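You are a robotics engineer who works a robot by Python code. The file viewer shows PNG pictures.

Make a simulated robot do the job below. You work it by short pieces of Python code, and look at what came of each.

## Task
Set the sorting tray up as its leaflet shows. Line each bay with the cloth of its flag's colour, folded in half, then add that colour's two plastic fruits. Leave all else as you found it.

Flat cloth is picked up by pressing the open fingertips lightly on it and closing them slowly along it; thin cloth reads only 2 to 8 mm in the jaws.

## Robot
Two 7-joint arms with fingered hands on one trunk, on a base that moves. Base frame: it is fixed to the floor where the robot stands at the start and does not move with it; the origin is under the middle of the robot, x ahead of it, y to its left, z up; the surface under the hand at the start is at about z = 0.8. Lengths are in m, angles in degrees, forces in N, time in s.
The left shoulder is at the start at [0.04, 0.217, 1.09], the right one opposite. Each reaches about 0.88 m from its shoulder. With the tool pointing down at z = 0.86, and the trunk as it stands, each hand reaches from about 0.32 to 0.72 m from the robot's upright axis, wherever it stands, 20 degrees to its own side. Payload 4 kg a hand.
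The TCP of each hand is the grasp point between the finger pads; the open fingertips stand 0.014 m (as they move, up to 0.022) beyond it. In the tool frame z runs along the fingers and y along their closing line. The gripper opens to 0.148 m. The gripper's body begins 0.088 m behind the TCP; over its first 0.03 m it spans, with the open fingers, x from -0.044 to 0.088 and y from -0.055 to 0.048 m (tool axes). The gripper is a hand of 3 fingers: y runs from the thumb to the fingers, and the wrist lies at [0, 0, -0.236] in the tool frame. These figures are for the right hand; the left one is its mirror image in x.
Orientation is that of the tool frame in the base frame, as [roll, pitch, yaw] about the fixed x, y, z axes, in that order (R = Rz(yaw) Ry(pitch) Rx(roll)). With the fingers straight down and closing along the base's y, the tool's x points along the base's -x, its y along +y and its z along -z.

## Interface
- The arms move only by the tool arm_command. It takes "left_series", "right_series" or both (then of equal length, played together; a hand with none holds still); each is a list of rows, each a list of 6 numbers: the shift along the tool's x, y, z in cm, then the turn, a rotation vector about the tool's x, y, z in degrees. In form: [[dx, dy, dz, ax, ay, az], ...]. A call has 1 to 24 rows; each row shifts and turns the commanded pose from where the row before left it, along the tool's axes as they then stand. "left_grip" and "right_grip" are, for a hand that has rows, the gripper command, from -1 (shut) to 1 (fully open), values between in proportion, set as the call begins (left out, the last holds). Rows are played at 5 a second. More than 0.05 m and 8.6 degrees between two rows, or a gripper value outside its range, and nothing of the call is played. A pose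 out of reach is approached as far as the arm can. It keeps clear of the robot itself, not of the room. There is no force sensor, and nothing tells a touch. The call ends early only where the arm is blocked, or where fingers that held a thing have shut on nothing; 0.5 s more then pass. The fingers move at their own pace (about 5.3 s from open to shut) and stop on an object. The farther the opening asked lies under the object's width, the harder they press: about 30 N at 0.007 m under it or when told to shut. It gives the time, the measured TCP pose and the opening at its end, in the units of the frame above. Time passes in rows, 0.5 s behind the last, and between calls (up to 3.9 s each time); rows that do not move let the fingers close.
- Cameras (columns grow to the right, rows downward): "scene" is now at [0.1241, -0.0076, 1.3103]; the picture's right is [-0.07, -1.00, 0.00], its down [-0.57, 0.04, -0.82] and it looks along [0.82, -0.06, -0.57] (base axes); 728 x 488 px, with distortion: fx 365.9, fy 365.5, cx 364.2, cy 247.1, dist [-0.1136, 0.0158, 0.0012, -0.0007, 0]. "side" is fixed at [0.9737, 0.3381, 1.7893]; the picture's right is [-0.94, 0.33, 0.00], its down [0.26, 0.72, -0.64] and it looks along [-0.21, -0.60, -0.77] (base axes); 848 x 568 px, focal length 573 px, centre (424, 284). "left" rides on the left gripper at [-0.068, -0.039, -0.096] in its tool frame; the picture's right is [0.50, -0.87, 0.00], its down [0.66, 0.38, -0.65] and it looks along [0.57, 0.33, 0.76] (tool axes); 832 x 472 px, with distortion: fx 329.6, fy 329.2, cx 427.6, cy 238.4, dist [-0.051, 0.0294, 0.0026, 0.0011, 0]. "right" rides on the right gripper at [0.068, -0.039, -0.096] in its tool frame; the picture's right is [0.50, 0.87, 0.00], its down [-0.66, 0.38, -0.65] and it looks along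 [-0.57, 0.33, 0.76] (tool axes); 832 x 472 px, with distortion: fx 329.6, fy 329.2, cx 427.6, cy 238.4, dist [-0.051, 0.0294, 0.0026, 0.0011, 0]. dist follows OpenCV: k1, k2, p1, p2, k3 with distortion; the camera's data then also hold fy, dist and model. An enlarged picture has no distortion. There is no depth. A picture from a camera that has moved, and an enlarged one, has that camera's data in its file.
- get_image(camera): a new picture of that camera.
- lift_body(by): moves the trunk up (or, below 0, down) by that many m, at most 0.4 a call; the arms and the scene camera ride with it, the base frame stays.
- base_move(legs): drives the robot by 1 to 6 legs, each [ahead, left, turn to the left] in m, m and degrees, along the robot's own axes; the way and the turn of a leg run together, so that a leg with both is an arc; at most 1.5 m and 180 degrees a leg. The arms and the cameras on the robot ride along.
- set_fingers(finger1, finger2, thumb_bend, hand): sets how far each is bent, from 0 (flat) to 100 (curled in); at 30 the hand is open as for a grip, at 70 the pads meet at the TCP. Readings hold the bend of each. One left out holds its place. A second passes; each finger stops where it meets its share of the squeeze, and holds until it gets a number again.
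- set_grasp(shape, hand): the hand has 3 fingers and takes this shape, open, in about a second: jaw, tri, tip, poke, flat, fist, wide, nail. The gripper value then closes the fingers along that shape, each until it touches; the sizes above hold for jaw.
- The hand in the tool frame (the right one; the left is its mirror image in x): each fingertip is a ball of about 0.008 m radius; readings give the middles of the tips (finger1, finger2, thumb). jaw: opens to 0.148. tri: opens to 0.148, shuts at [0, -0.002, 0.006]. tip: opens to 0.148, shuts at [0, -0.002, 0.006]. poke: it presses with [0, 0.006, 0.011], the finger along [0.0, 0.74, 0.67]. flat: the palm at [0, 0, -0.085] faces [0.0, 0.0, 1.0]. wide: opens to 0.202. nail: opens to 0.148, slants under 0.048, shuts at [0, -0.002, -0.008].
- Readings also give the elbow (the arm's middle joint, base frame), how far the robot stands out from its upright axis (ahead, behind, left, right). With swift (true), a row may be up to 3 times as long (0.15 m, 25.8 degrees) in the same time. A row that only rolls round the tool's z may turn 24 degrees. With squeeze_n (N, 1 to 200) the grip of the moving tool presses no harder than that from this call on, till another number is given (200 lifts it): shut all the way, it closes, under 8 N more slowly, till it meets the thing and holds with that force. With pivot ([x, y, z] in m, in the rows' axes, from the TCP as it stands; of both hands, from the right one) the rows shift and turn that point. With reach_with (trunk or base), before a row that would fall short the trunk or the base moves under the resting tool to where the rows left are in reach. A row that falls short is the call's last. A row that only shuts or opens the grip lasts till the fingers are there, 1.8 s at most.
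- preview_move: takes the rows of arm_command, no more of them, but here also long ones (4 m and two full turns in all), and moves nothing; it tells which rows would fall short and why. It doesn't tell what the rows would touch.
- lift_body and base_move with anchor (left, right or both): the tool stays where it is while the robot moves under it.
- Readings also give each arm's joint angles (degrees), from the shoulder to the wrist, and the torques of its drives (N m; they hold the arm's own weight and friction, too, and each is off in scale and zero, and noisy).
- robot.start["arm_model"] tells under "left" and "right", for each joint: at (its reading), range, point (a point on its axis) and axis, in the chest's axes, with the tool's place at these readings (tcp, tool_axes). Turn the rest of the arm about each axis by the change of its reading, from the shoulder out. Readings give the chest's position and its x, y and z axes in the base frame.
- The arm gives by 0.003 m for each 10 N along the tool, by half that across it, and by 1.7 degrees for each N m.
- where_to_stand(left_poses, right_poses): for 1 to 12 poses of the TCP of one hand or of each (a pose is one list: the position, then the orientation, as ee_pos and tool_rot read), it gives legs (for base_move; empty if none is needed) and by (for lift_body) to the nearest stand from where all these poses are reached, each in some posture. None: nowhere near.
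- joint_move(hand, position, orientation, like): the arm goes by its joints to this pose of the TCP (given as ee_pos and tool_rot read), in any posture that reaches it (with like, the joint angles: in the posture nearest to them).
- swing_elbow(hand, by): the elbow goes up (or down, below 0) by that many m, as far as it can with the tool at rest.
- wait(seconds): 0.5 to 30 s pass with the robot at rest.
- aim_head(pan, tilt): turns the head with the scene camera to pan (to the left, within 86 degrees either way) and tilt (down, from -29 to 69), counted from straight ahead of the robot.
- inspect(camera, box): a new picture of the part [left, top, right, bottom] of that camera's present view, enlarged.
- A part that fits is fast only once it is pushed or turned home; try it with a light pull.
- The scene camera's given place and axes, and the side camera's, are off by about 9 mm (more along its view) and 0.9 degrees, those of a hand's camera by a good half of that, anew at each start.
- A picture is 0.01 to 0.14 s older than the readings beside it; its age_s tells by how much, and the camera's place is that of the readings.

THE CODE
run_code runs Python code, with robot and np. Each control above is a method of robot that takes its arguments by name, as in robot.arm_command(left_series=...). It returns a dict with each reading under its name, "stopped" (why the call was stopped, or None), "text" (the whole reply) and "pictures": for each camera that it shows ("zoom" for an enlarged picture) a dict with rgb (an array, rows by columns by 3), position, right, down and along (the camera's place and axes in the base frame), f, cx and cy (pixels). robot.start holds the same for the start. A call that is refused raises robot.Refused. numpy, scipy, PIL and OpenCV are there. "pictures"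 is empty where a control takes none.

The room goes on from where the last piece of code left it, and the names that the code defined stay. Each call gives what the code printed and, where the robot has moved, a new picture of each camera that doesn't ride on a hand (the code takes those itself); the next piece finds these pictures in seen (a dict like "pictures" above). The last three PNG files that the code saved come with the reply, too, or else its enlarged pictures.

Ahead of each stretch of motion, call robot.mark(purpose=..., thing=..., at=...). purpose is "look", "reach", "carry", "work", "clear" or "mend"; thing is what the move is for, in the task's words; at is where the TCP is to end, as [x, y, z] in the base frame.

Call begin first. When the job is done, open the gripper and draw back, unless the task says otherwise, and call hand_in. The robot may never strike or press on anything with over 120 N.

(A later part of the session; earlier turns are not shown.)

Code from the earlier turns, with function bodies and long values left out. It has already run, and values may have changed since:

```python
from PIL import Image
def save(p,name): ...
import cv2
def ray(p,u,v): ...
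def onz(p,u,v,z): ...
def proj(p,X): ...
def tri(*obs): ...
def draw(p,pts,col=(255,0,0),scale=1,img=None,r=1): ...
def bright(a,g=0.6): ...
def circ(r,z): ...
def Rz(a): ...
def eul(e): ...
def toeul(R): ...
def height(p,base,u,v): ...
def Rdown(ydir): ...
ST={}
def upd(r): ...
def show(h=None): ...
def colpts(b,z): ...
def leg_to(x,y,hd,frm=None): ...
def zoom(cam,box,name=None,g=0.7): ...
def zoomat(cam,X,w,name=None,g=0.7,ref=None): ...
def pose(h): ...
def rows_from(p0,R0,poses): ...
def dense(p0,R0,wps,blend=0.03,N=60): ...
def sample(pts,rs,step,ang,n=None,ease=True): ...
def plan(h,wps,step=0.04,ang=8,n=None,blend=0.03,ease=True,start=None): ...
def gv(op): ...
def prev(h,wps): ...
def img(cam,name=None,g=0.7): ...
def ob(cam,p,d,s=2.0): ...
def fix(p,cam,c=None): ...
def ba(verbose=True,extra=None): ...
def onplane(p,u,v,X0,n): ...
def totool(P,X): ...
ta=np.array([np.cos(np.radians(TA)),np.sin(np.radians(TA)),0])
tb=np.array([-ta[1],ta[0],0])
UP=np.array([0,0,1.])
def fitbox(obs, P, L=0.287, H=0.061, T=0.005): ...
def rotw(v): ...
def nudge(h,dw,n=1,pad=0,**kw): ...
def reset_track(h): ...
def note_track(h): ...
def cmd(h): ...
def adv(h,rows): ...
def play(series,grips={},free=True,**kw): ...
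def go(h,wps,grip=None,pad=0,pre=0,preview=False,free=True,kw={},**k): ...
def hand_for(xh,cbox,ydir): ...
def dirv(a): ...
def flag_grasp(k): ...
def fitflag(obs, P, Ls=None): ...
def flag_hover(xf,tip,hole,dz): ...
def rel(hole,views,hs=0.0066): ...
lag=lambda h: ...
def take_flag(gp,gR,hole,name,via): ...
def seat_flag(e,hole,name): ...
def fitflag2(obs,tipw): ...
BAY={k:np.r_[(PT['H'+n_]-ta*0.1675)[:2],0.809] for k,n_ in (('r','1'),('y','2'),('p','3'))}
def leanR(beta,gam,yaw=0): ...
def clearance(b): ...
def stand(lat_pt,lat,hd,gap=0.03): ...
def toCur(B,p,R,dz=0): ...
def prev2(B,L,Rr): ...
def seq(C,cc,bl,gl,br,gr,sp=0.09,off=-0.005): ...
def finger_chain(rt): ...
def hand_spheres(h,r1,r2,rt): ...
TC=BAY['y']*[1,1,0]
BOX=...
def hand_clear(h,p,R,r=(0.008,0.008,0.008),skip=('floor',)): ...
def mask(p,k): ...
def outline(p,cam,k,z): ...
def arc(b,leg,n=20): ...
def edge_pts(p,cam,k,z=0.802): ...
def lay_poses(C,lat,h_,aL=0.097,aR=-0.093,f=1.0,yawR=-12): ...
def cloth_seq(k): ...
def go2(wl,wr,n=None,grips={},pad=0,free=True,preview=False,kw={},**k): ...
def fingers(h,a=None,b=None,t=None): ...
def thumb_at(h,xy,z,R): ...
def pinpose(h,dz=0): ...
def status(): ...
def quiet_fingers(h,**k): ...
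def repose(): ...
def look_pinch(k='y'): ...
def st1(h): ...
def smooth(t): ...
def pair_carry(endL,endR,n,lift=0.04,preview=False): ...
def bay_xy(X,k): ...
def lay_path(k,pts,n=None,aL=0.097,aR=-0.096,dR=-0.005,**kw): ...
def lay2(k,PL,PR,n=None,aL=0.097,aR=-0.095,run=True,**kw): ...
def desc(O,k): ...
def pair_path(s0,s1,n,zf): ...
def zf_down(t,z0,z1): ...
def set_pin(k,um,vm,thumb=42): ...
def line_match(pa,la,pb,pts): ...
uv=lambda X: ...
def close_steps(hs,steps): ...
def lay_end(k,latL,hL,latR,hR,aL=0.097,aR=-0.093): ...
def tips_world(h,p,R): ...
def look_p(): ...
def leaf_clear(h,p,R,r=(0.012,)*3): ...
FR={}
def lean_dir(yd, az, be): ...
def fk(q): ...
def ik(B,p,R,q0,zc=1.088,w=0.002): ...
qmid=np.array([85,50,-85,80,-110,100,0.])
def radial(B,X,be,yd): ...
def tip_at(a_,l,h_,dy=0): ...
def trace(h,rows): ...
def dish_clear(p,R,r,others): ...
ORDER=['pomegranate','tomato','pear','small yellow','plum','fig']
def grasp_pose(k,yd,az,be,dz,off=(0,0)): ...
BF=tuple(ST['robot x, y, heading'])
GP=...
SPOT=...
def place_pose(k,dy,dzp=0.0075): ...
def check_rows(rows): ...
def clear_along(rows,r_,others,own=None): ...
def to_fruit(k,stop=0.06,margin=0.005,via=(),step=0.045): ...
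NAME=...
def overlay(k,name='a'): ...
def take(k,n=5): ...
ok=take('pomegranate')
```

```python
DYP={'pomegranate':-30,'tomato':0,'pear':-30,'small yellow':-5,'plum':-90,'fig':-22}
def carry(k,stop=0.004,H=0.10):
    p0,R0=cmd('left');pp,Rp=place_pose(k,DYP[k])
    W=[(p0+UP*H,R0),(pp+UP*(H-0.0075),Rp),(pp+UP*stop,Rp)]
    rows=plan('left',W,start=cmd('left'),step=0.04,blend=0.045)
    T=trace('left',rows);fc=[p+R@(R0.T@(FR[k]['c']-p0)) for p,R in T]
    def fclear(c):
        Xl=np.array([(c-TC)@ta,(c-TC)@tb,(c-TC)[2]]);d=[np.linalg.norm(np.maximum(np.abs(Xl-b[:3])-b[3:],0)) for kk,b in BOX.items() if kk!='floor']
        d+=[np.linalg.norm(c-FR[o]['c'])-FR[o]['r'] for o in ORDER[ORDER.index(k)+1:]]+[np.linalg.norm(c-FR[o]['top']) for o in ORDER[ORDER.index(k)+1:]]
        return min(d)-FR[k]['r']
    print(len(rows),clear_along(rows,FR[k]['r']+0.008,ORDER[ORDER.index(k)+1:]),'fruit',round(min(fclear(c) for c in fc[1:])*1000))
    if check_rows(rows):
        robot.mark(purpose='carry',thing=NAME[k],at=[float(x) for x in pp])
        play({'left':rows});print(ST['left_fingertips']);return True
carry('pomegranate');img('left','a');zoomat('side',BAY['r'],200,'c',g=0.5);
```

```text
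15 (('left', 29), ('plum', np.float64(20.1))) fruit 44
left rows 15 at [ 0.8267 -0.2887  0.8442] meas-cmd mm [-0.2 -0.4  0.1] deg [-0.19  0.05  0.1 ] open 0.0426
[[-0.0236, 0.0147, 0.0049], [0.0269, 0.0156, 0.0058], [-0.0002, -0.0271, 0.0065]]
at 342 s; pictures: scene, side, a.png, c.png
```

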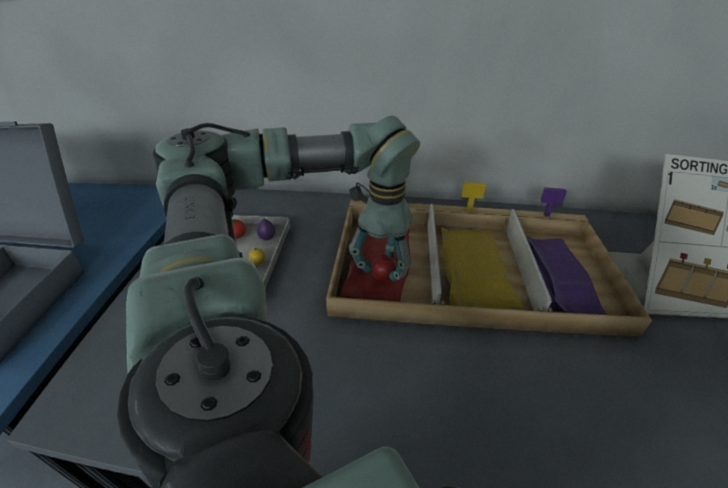

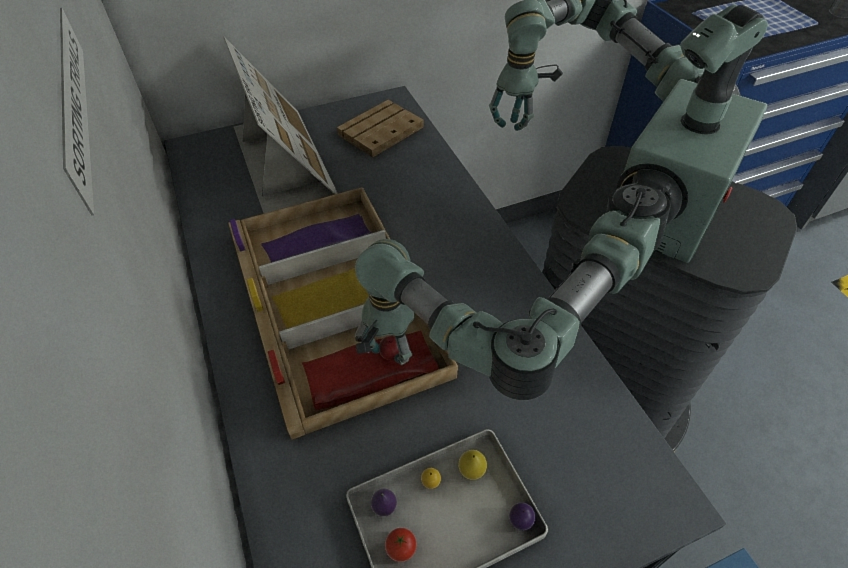

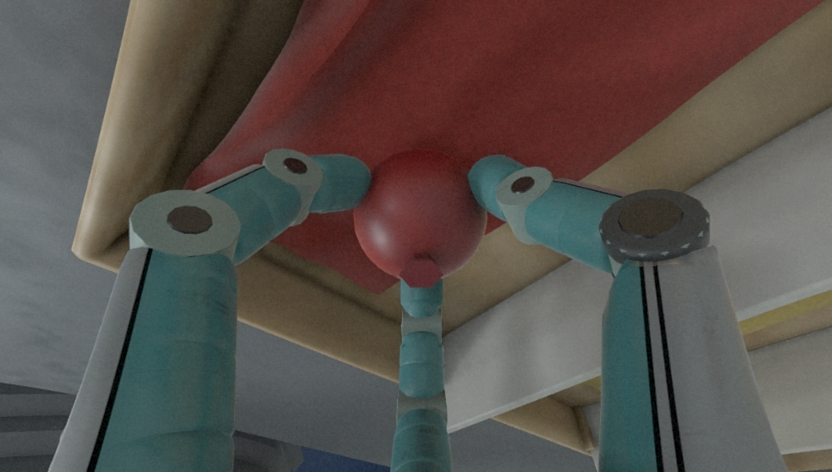

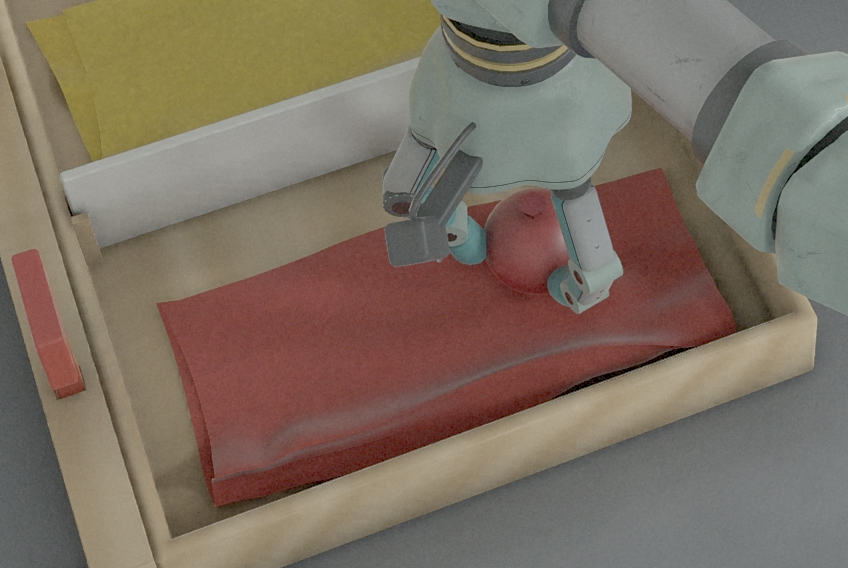

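```python
SPOT['pomegranate']=('r',-0.048,0.011)
pp,Rp=place_pose('pomegranate',DYP['pomegranate'])
go('left',[(pp-UP*0.0015,Rp)],n=2,free=False)
print(ST['left_fingertips'])
def release(k):
    robot.mark(purpose='clear',thing=NAME[k],at=[float(x) for x in cmd('left')[0]+UP*0.09])
    play({'left':[[0.]*6]*2},{'left':gv(2*FR[k]['r']+0.010)},free=False)
release('pomegranate');img('left','a');
```

```text
left rows 2 at [ 0.8287 -0.2804  0.8389] meas-cmd mm [ 0.2 -0.2  0.3] deg [-0.19  0.05  0.1 ] open 0.0424
[[-0.0245, 0.0153, 0.0048], [0.0269, 0.0156, 0.0058], [-0.0002, -0.0271, 0.0065]]
left rows 2 at [ 0.8288 -0.2803  0.8387] meas-cmd mm [ 0.3 -0.1  0.1] deg [-0.19  0.05  0.1 ] open 0.059
at 344 s; pictures: scene, side, a.png
```

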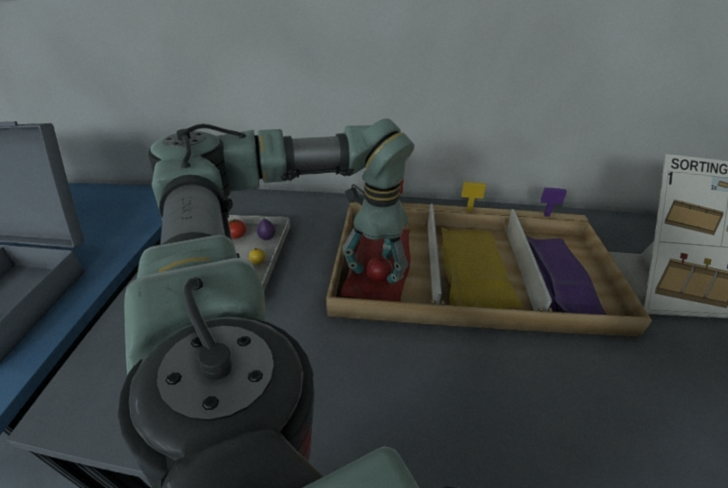

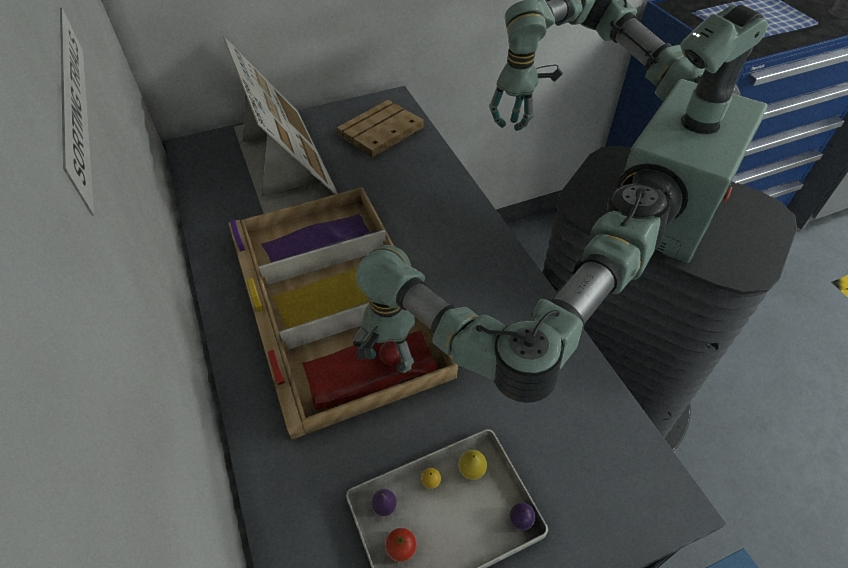

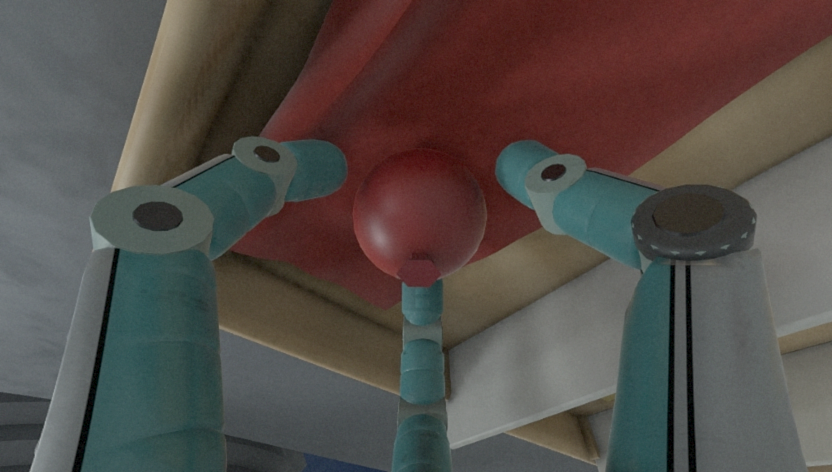

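```python
def next_fruit(k,margin=0.005,stop=0.0):
    p0,R0=cmd('left');p,R=grasp_pose(k,*GP[k]);r_=FR[k]['r']+0.008+margin
    # straight up out of the bay, keeping the opening, then over and down
    W=[(p0+UP*0.095,R0),(p+UP*0.10,R),(p+UP*stop,R)]
    rows=plan('left',W,start=cmd('left'),step=0.042,blend=0.035)
    T=trace('left',rows);i=next(j for j,x in enumerate(T) if x[0][2]>p0[2]+0.05)
    own=min(dish_clear(*x,(r_,)*3,[k])[1] if dish_clear(*x,(r_,)*3,[k])[0]==k else 99 for x in T)
    print(len(rows),i,clear_along(rows,max(r_,ST['left_opening']/2+0.008),[])[0],clear_along(rows,r_,ORDER[ORDER.index(k)+1:])[1],'own',own)
    if len(rows)>24 or not check_rows(rows): return False
    robot.mark(purpose='reach',thing=NAME[k],at=[float(x) for x in p])
    g=gv(2*(r_-0.008))
    if 2*(r_-0.008)>ST['left_opening']-0.004: play({'left':rows},{'left':g},free=False)
    else: play({'left':rows[:i+1]});play({'left':rows[i+1:]},{'left':g},free=False)
    return pose('left')[0][2]-cmd('left')[0][2]<0.002
def close_on(k):
    play({'left':[[0.]*6]*2},{'left':-1},free=False,squeeze_n=10)
    print('opening',ST['left_opening'],'visual',round(2*FR[k]['r'],4),ST['left_fingertips']);return ST['left_opening']>2*FR[k]['r']-0.012
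if next_fruit('tomato'): close_on('tomato')
img('left','a');zoomat('side',BAY['r'],200,'c',g=0.5);
```

```text
14 1 ('left', 27) ('fig', np.float64(12.3)) own 4.3
left rows 14 at [0.9191 0.0657 0.8301] meas-cmd mm [0.  0.2 0.5] deg [-0.08 -0.2   0.05] open 0.059
left rows 2 at [0.9191 0.0656 0.8299] meas-cmd mm [0.  0.1 0.3] deg [-0.08 -0.2   0.05] open 0.0429
opening 0.0429 visual 0.0494 [[-0.0242, 0.0149, 0.0045], [0.0272, 0.0164, 0.0064], [-0.0001, -0.0267, 0.0057]]
at 349 s; pictures: scene, side, a.png, c.png
```

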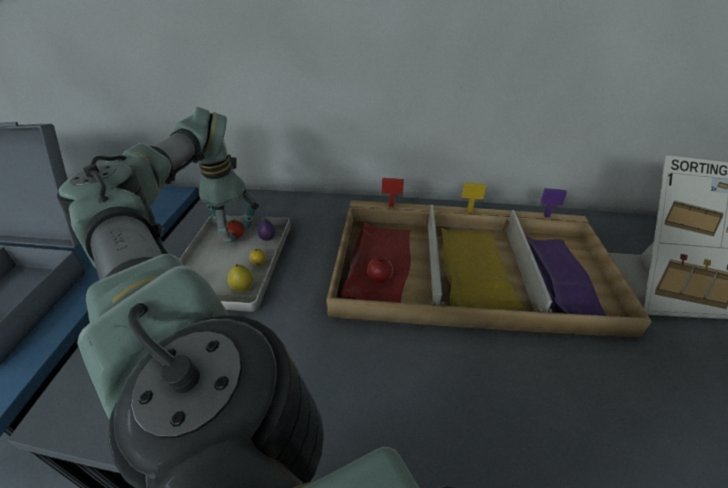

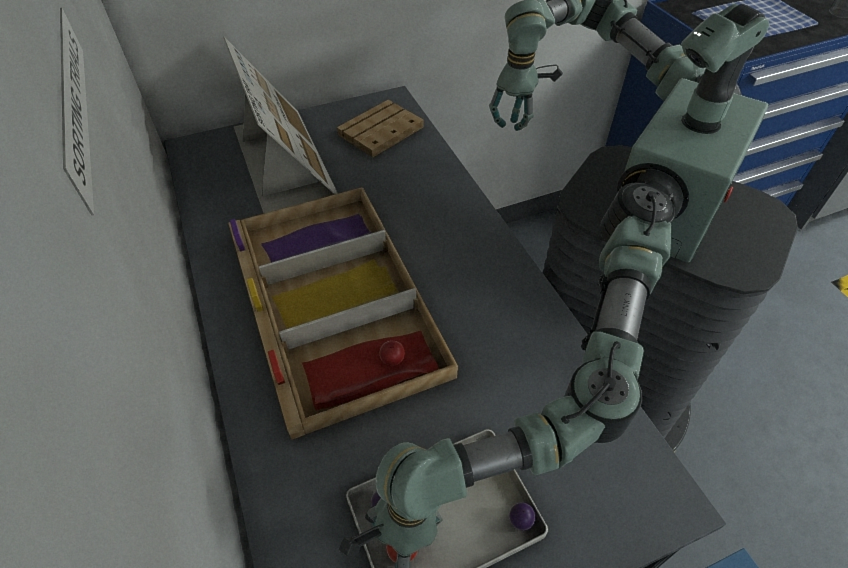

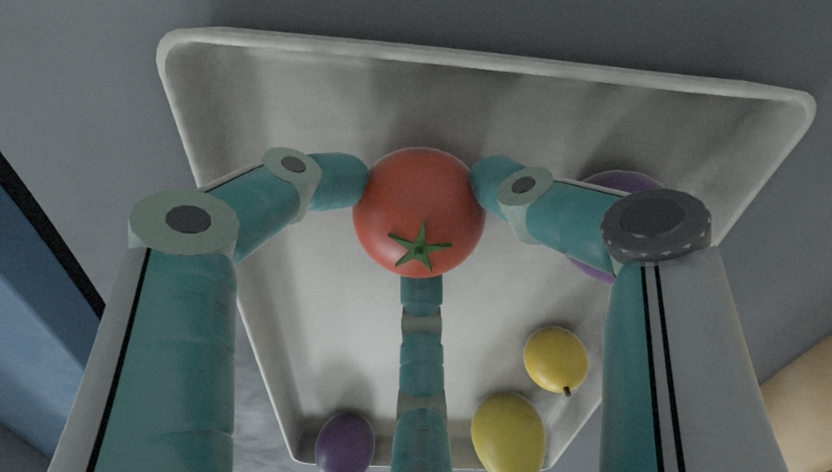

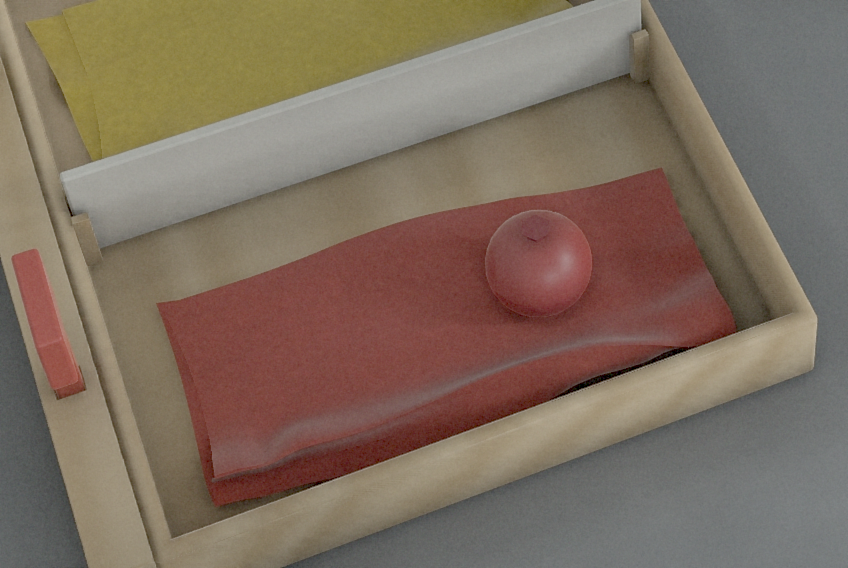

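```python
DZP=0.0058
PLACED={}
def put_rec(k):
    b,a_,l=SPOT[k];c=BAY[b]+ta*a_+tb*l;c[2]=FR[k]['c'][2]+DZP;PLACED[k]={'c':c,'r':FR[k]['r'],'top':c+(FR[k]['top']-FR[k]['c'])}
def placed_clear(p,R,r_):
    S_=hand_spheres('left',r_,r_,r_);X=np.array(p)+S_[:,:3]@R.T
    return round(min([min((np.linalg.norm(X-f['c'],axis=1)-S_[:,3]-f['r']).min(),(np.linalg.norm(X-(f['top']-UP*0.012),axis=1)-S_[:,3]-0.012).min()) for f in PLACED.values()])*1000)
put_rec('pomegranate')
SPOT['tomato']=('r',0.052,0.008)
def deliver(k):
    pp,Rp=place_pose(k,DYP[k],DZP);c=placed_clear(pp,Rp,FR[k]['r']+0.013);print('to placed fruit',c,hand_clear('left',pp,Rp,(FR[k]['r']+0.013,)*3))
    if c<6: return False
    if not carry(k,stop=DZP-0.0075): return False
    img('left','b')
    if ST['left_opening']<2*FR[k]['r']-0.013: print('lost?');return False
    release(k);put_rec(k);return True
deliver('tomato');img('left','a');
```

```text
to placed fruit 12 ('left', 23, 8)
14 (('flag0', 26), ('fig', np.float64(23.1))) fruit 42
left rows 14 at [ 0.928  -0.2776  0.836 ] meas-cmd mm [ 0.2 -0.   0.6] deg [-0.08 -0.2   0.05] open 0.0419
[[-0.0242, 0.0149, 0.0045], [0.0272, 0.0164, 0.0064], [-0.0001, -0.0267, 0.0057]]
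left rows 2 at [ 0.9282 -0.2771  0.8361] meas-cmd mm [0.3 0.5 0.4] deg [-0.07 -0.13  0.04] open 0.0587
at 354 s; pictures: scene, side, b.png, a.png
```

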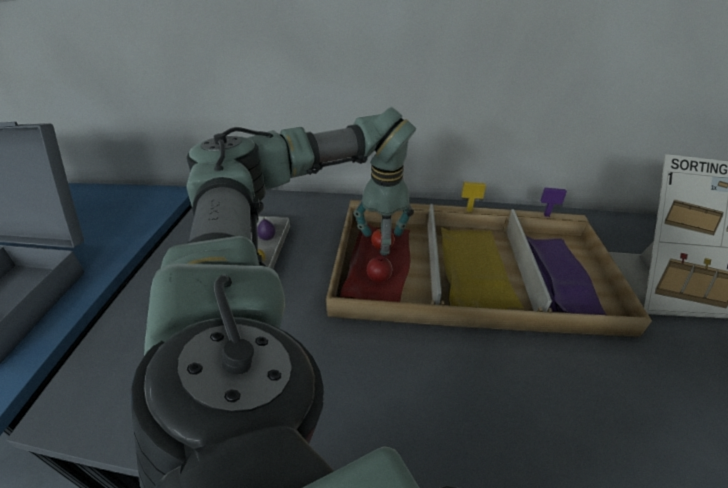

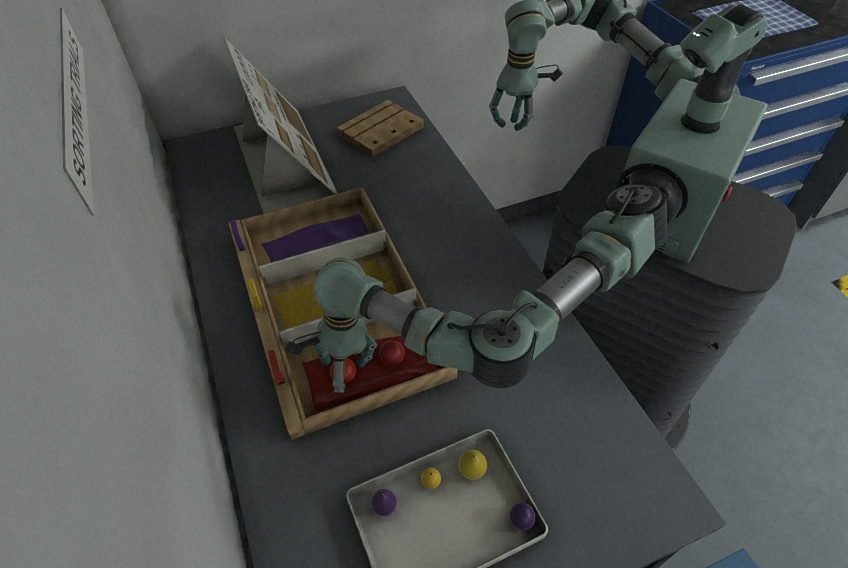

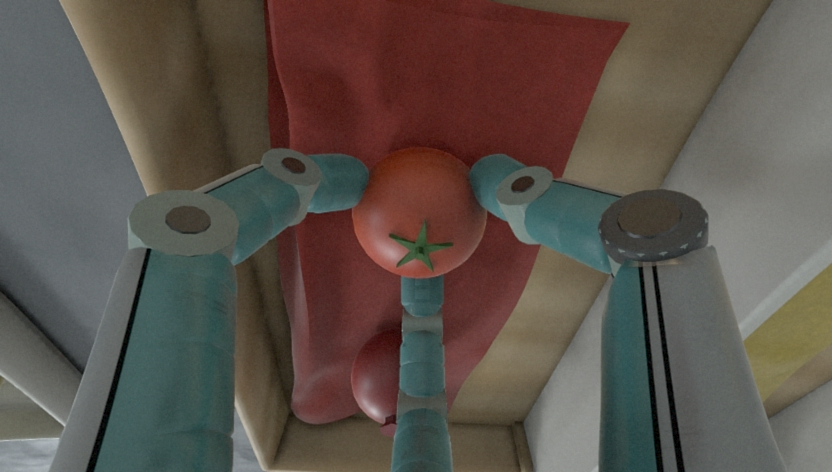

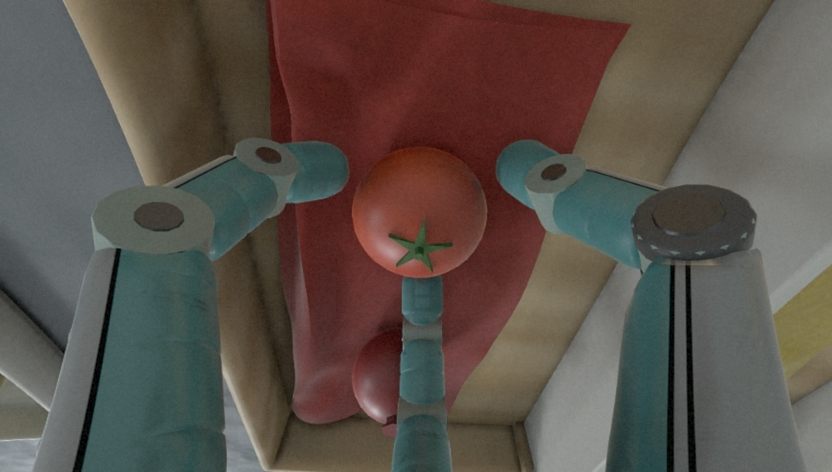

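```python
if next_fruit('pear'): close_on('pear')
img('left','a');
```

```text
13 1 ('left', 32) ('wall0', np.float64(9.5)) own 3.6
left rows 13 at [ 0.7616 -0.0169  0.8308] meas-cmd mm [-0.5  0.2  0.2] deg [ 0.09 -0.04 -0.2 ] open 0.0587
left rows 2 at [ 0.7619 -0.0165  0.8306] meas-cmd mm [-0.2  0.6 -0. ] deg [-0.04 -0.09 -0.2 ] open 0.0413
opening 0.0413 visual 0.0488 [[-0.0236, 0.0149, 0.0052], [0.0258, 0.0159, 0.0057], [0.0003, -0.0275, 0.006]]
at 359 s; pictures: scene, side, a.png
```

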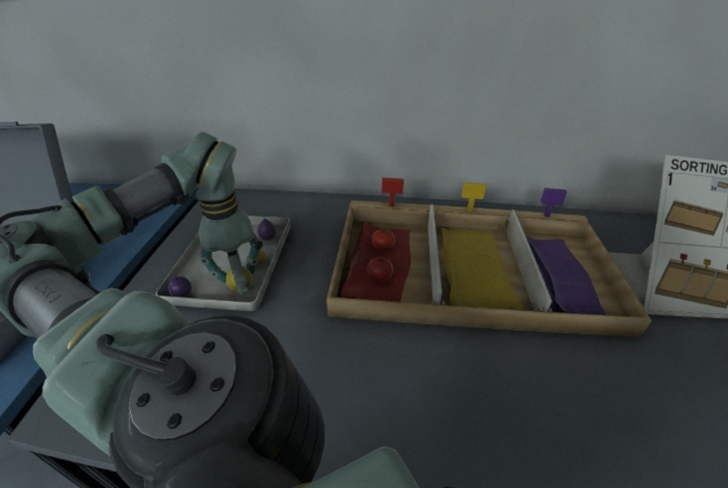

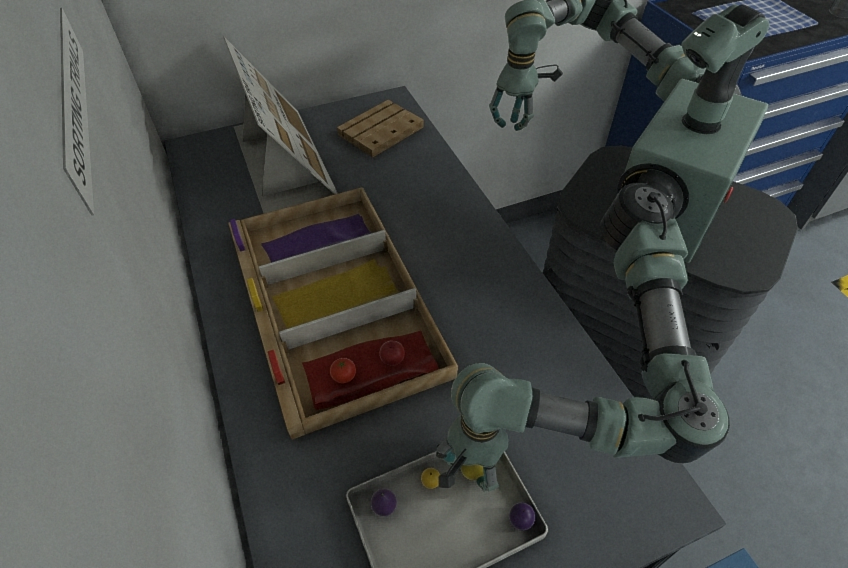

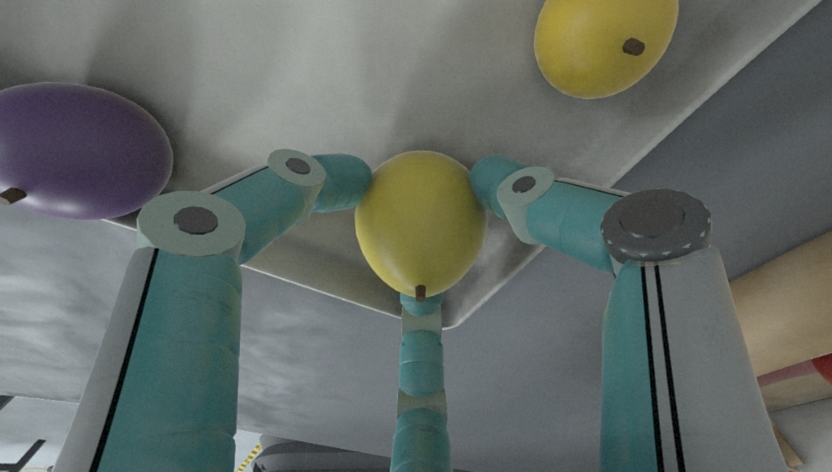

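```python
SPOT['pear']=('y',-0.046,0.004)
deliver('pear');img('left','a');
```

```text
to placed fruit 114 ('d1', 24, 13)
17 (('d1', 26), ('small yellow', np.float64(26.5))) fruit 32
left rows 17 at [ 0.8424 -0.4734  0.8366] meas-cmd mm [ 0.5 -0.   0.2] deg [ 0.06 -0.08  0.1 ] open 0.0411
[[-0.0236, 0.0149, 0.0052], [0.0258, 0.0159, 0.0057], [0.0003, -0.0275, 0.006]]
left rows 2 at [ 0.8425 -0.4731  0.8362] meas-cmd mm [ 0.4  0.3 -0.3] deg [-0.02 -0.12  0.08] open 0.0582
at 364 s; pictures: scene, side, b.png, a.png
```

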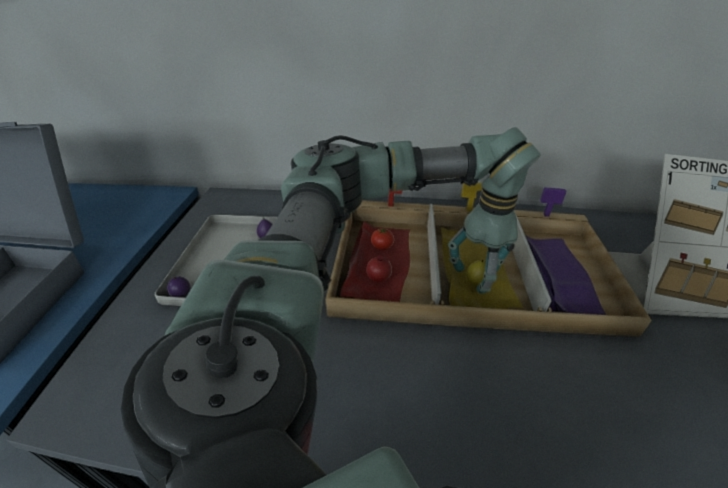

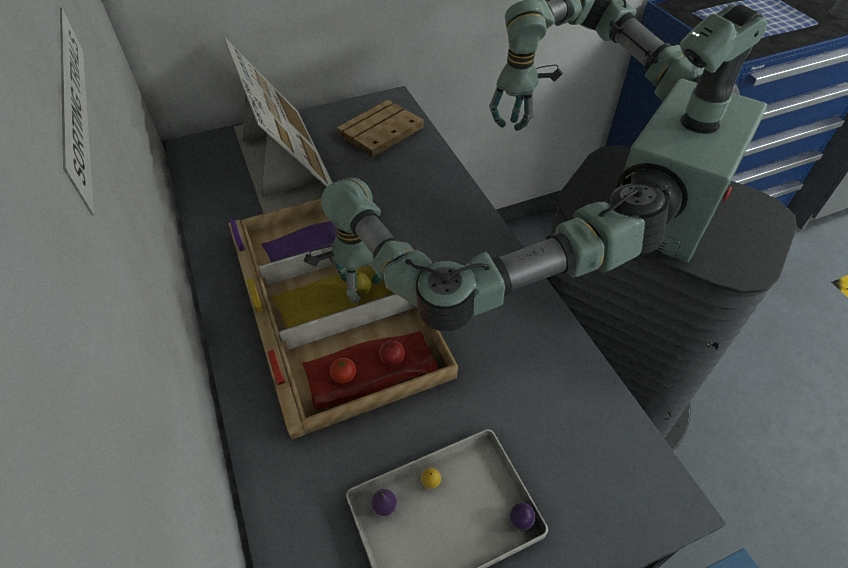

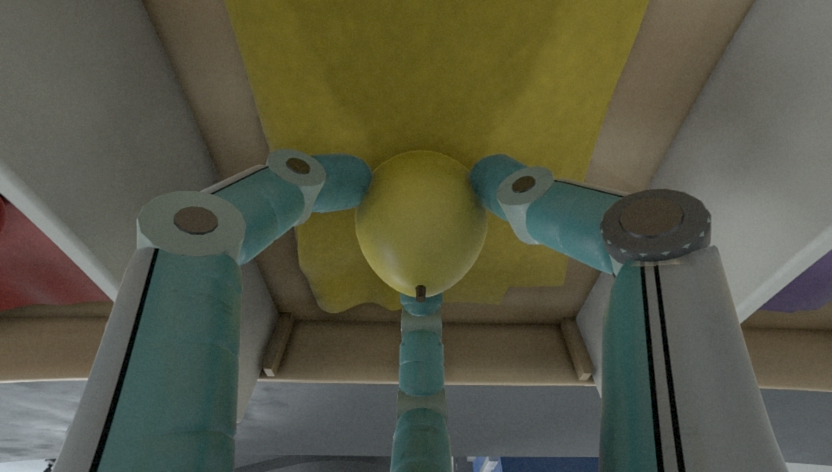

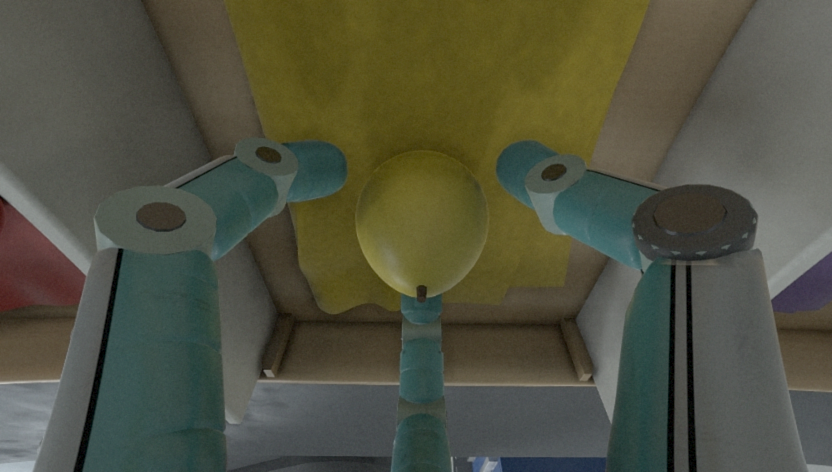

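```python
def next_fruit2(k,margin=0.005,stop=0.0):
    p0,R0=cmd('left');p,R=grasp_pose(k,*GP[k]);r_=FR[k]['r']+0.008+margin;r0=ST['left_opening']/2+0.008
    robot.mark(purpose='clear',thing='placed fruit',at=[float(x) for x in p0+UP*0.06])
    up=plan('left',[(p0+UP*0.06,R0)],start=cmd('left'),n=3);play({'left':up})
    W=[(p0+UP*0.10,R0),(p+UP*0.10,R),(p+UP*stop,R)]
    rows=plan('left',W,start=cmd('left'),step=0.044,blend=0.035);T=trace('left',rows)
    print(len(rows),clear_along(rows,max(r_,r0),[])[0],clear_along(rows,r_,ORDER[ORDER.index(k)+1:])[1],'own',min(dish_clear(*x,(r_,)*3,[k])[1] if dish_clear(*x,(r_,)*3,[k])[0]==k else 99 for x in T),'placed',min(placed_clear(*x,r_) for x in T))
    if len(rows)>24 or not check_rows(rows): return False
    robot.mark(purpose='reach',thing=NAME[k],at=[float(x) for x in p])
    play({'left':rows},{'left':gv(2*(r_-0.008))},free=stop>0)
    return pose('left')[0][2]-cmd('left')[0][2]<0.002
if next_fruit2('small yellow',margin=0.0045): close_on('small yellow')
img('left','a');
```

```text
left rows 3 at [ 0.8428 -0.4729  0.8966] meas-cmd mm [0.7 0.5 0.1] deg [-0.02 -0.12  0.18] open 0.0582
14 ('d1', 51) ('wall2', np.float64(6.1)) own 3.2 placed 44
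left rows 14 at [ 0.8378 -0.0207  0.827 ] meas-cmd mm [ 0.   0.5 -0.1] deg [-0.18  0.08 -0.1 ] open 0.0438
left rows 2 at [ 0.8381 -0.0206  0.827 ] meas-cmd mm [ 0.3  0.6 -0.1] deg [-0.22 -0.01 -0.1 ] open 0.0307
opening 0.0307 visual 0.0337 [[-0.0168, 0.0093, 0.0057], [0.0183, 0.0111, 0.0054], [-0.0002, -0.0223, 0.0055]]
at 370 s; pictures: scene, side, a.png
```

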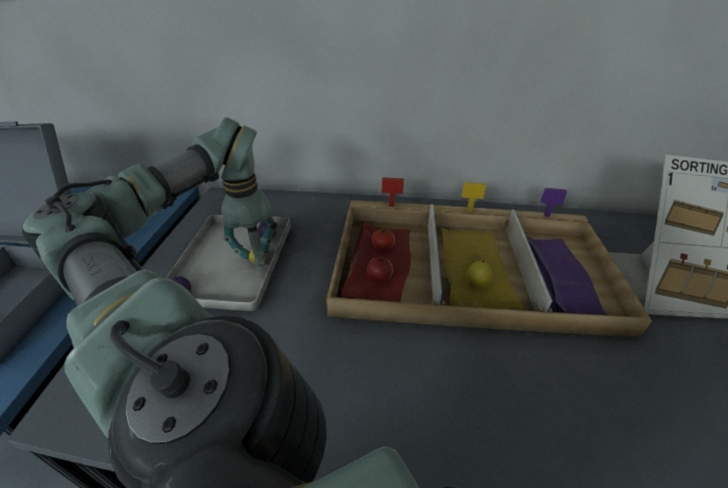

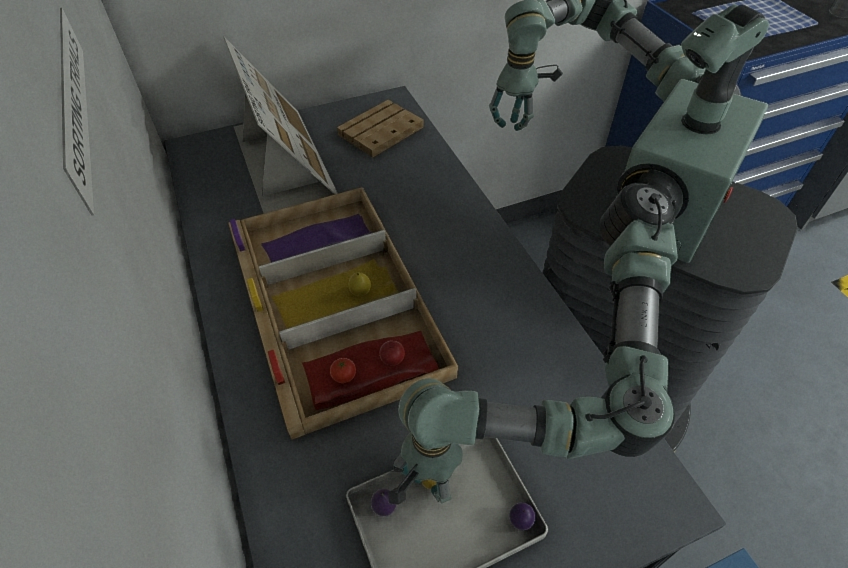

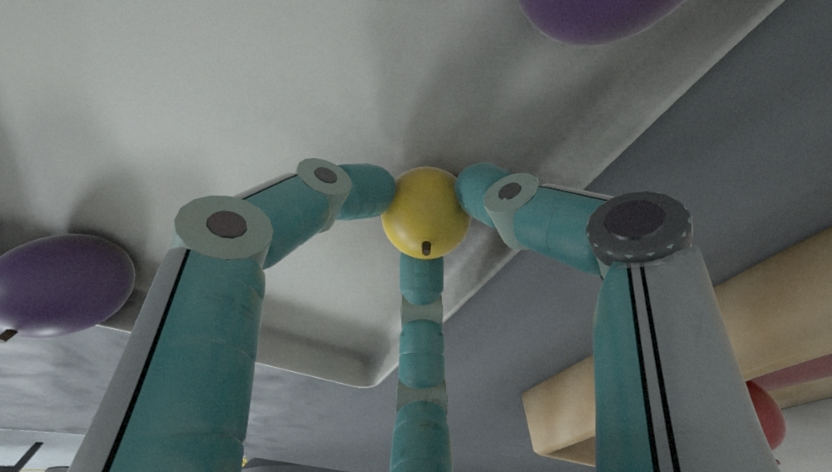

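```python
SPOT['small yellow']=('y',0.050,0.005);DYP['small yellow']=0
deliver('small yellow');img('left','a');
```

```text
to placed fruit 27 ('d1', 18, 10)
17 (('d1', 21), ('wall2', np.float64(19.4))) fruit 34
left rows 17 at [ 0.9381 -0.4668  0.8329] meas-cmd mm [0.4 0.1 0. ] deg [-0.09  0.04 -0.1 ] open 0.0306
[[-0.0168, 0.0093, 0.0057], [0.0183, 0.0111, 0.0054], [-0.0002, -0.0223, 0.0055]]
left rows 2 at [ 0.9379 -0.466   0.8326] meas-cmd mm [ 0.2  0.8 -0.3] deg [-0.18  0.08 -0.1 ] open 0.0454
at 375 s; pictures: scene, side, b.png, a.png
```

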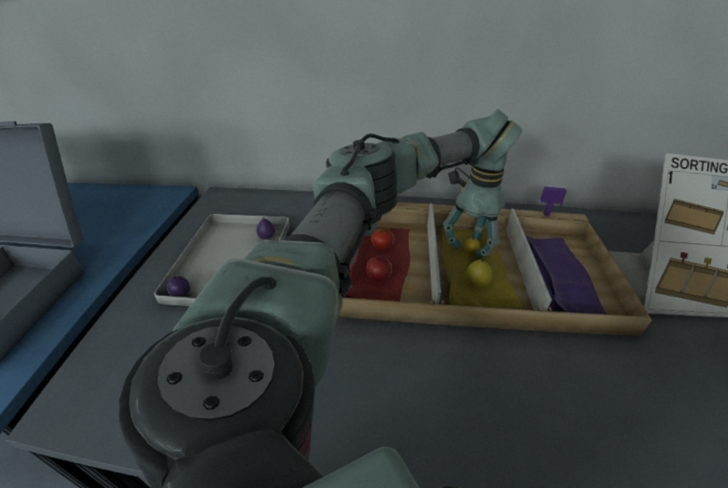

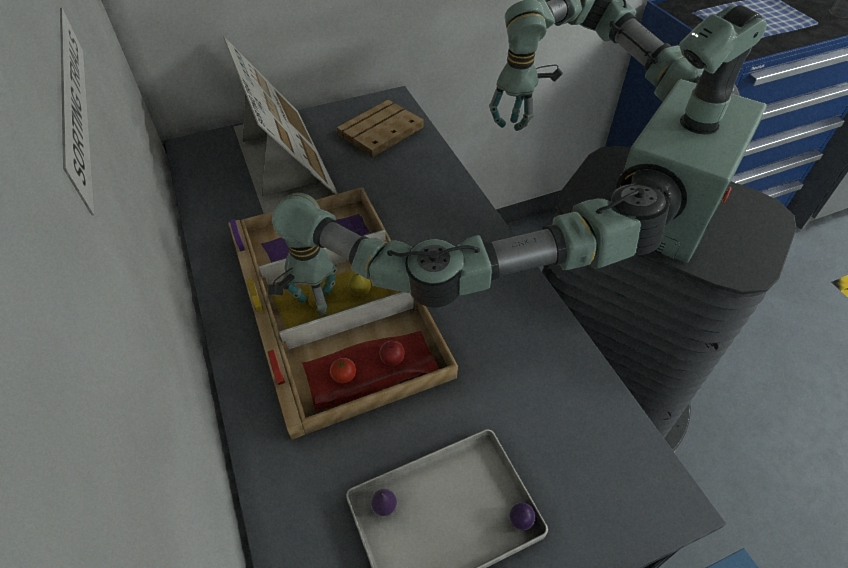

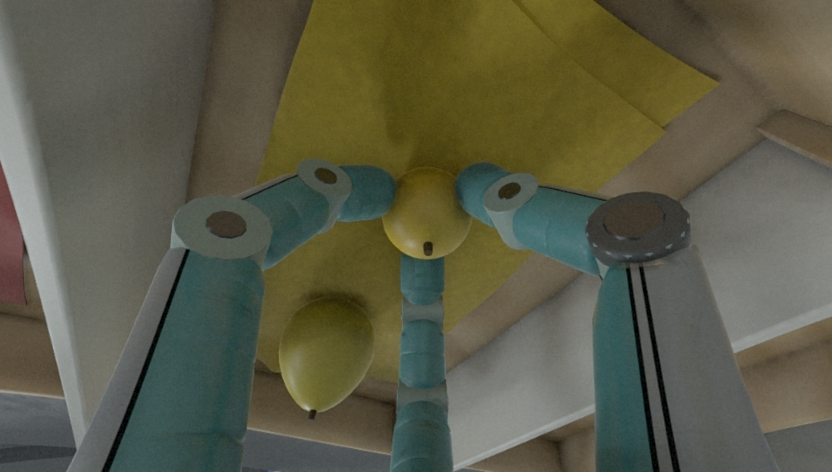

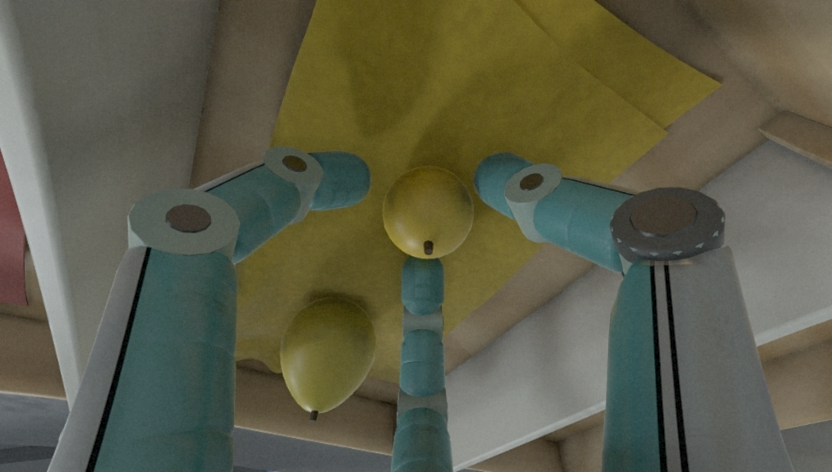

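```python
k='plum';res=[]
def own_clear(k,p,R,r_):
    S_=hand_spheres('left',r_,r_,r_);m=9
    for dz in (0,0.004,0.008,0.014,0.02):
        X=np.array(p)+UP*dz+S_[:,:3]@R.T;m=min(m,(np.linalg.norm(X-FR[k]['c'],axis=1)-S_[:,3]-FR[k]['r']).min())
    return m*1000
for yd in (180,185,190,195):
    for az,be in [(0,0)]+[(az,be) for az in (-60,-30,0) for be in (6,10,14)]:
        for dz in (0.001,0.003):
            for r_ in (0.033,0.035):
                for o in (0,0.001,0.002,0.003):
                    off=(o*0.8,-o*0.6);p,R=grasp_pose(k,yd,az,be,dz,off)
                    w=dish_clear(p,R,(r_,)*3,[])[1];oc=own_clear(k,p,R,r_);res.append((round(min(w+1.5,oc),1),float(w),round(float(oc),1),yd,az,be,dz,r_,o))
for be in (0,6,10,14): print([max([r for r in res if r[5]==be and r[6]==dz]) for dz in (0.001,0.003)])
```

```text
[(np.float64(0.0), -1.5, 1.1, 190, 0, 0, 0.001, 0.033, 0.003), (np.float64(1.2), -0.3, 1.4, 185, 0, 0, 0.003, 0.033, 0.003)]
[(np.float64(1.8), 0.3, 2.2, 185, -30, 6, 0.001, 0.033, 0.002), (np.float64(2.7), 1.2, 3.6, 190, -30, 6, 0.003, 0.035, 0.003)]
[(np.float64(3.1), 1.6, 3.3, 190, -30, 10, 0.001, 0.035, 0.003), (np.float64(3.8), 2.5, 3.8, 190, -30, 10, 0.003, 0.035, 0.003)]
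[(np.float64(3.8), 2.3, 4.4, 190, -30, 14, 0.001, 0.035, 0.002), (np.float64(4.7), 3.2, 4.9, 190, -30, 14, 0.003, 0.035, 0.002)]
at 375 s; pictures: none, as the robot has not moved
```

```python
GP['plum']=(190,-30,10,0.003,(0.0024,-0.0018))
for dy in (-90,-105,-120):
    pp,Rp=place_pose('plum',dy,DZP);print(dy,hand_clear('left',pp,Rp,(0.034,)*3),leaf_clear('left',pp,Rp,(0.034,)*3),leaf_clear('left',pp+UP*0.09,Rp,(0.034,)*3),[(lambda s:(s[0][[1,3,6]].round(0),round(s[1],4)))(ik(BF,pp+UP*dz,Rp,qmid)) for dz in (0,0.09)])
k='plum';p0,R0=cmd('left');p,R=grasp_pose(k,*GP[k]);r_=0.035
rows=plan('left',[(p0+UP*0.095,R0),(p+UP*0.10,R),(p+UP*0.03,R)],start=cmd('left'),step=0.044,blend=0.035);T=trace('left',rows)
print(len(rows),clear_along(rows,r_,['fig']),min(placed_clear(*x,r_) for x in T))
if check_rows(rows+plan('left',[(p,R)],start=T[-1],n=2)):
    robot.mark(purpose='reach',thing=NAME[k],at=[float(x) for x in p])
    play({'left':rows},{'left':gv(2*(r_-0.008))})
    overlay('plum');print(ST['left_joint angles'])
```

```text
-90 ('right', 24, 13) 55 53 [(array([ 17.,  25., -55.]), np.float64(0.0)), (array([ 14.,  17., -67.]), np.float64(0.0))]
-105 ('right', 26, 13) 43 42 [(array([ 22.,  37., -61.]), np.float64(0.0)), (array([ 20.,  34., -69.]), np.float64(0.0))]
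-120 ('right', 31, 13) 32 42 [(array([ 25.,  45., -69.]), np.float64(0.0)), (array([ 24.,  43., -77.]), np.float64(0.0))]
18 (('d1', 22), ('wall0', np.float64(23.8))) 18
left rows 18 at [0.7218 0.0886 0.8638] meas-cmd mm [-0.7  0.7 -0.4] deg [ 0.11 -0.08 -0.18] open 0.0563
[90.1, 131.7, -88.8, 94.9, -136.8, 125.7, -18.6]
at 379 s; pictures: scene, side, a.png
```

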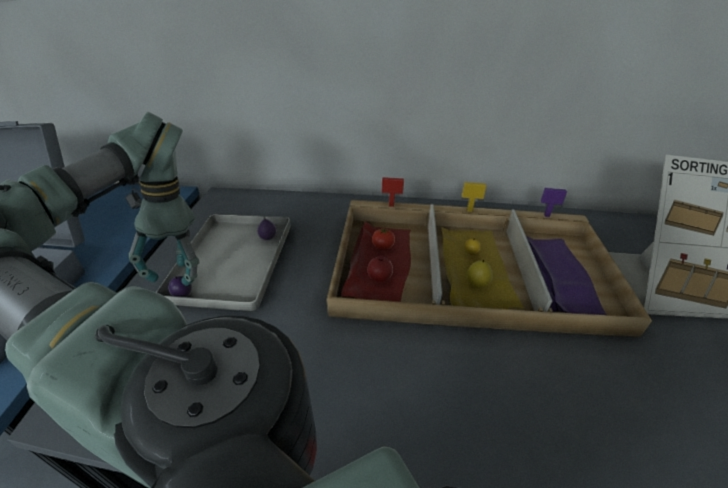

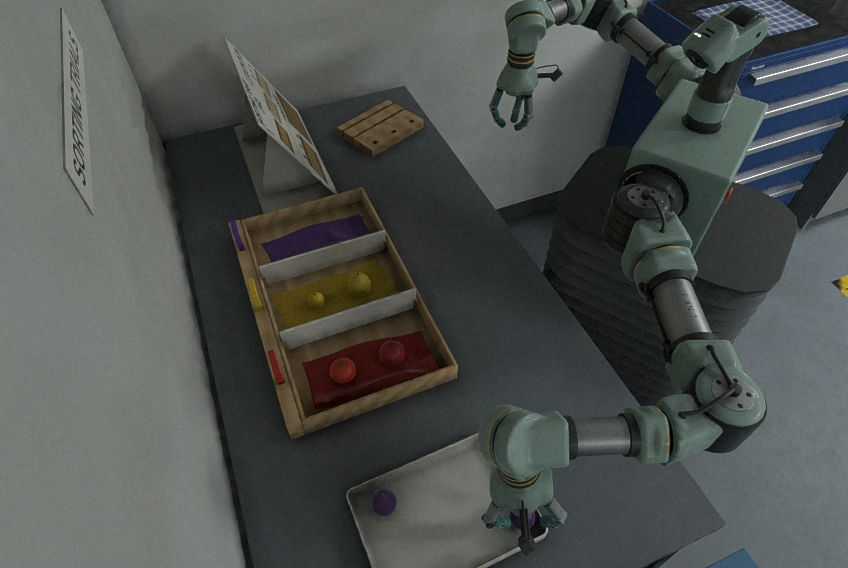

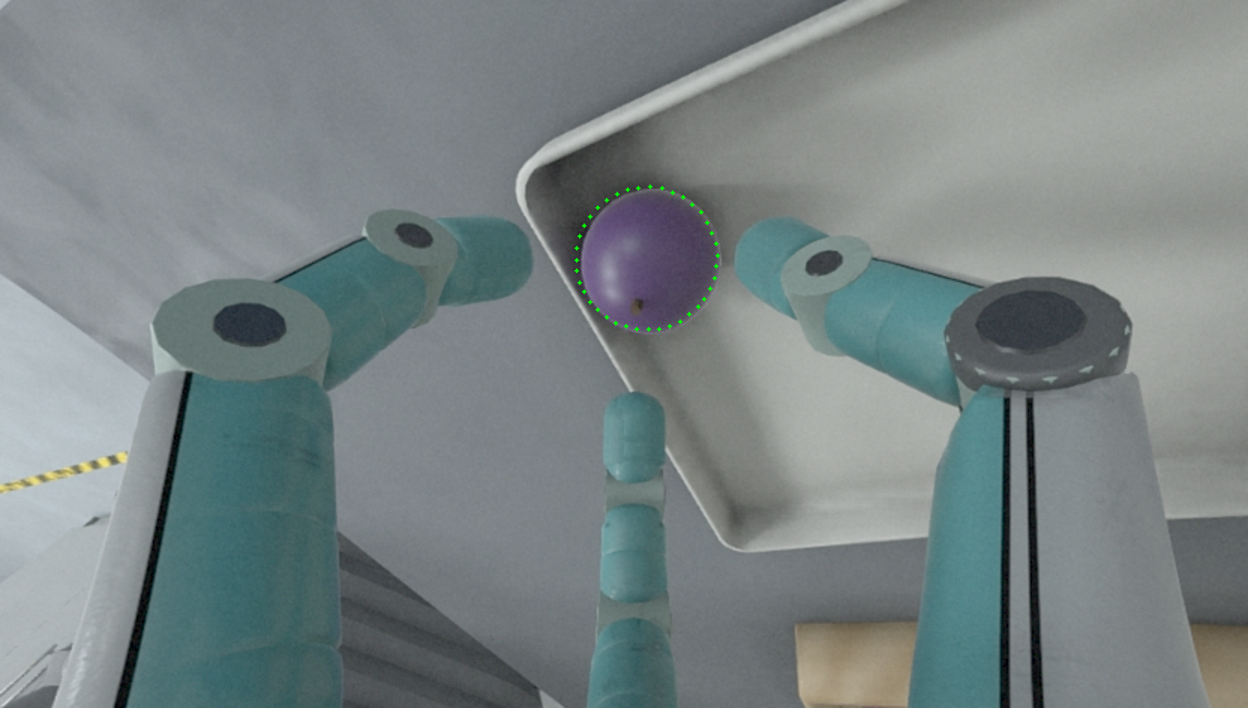

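```python
GP['plum']=(190,-30,10,0.003,(0.0034,-0.0028));DYP['plum']=-100
p,R=grasp_pose('plum',*GP['plum']);go('left',[(p,R)],n=4,free=False)
img('left','b')
if pose('left')[0][2]-cmd('left')[0][2]<0.0015: close_on('plum')
img('left','a');
```

```text
left rows 4 at [0.7234 0.0877 0.8343] meas-cmd mm [-0.2  0.7  0.1] deg [ 0.01 -0.09 -0.18] open 0.0563
left rows 2 at [0.7232 0.0878 0.8345] meas-cmd mm [-0.4  0.8  0.3] deg [ 0.01 -0.09 -0.18] open 0.0362
opening 0.0362 visual 0.0421 [[-0.023, 0.0116, 0.0063], [0.0206, 0.0106, 0.0057], [-0.0001, -0.0255, 0.0053]]
at 383 s; pictures: scene, side, b.png, a.png
```

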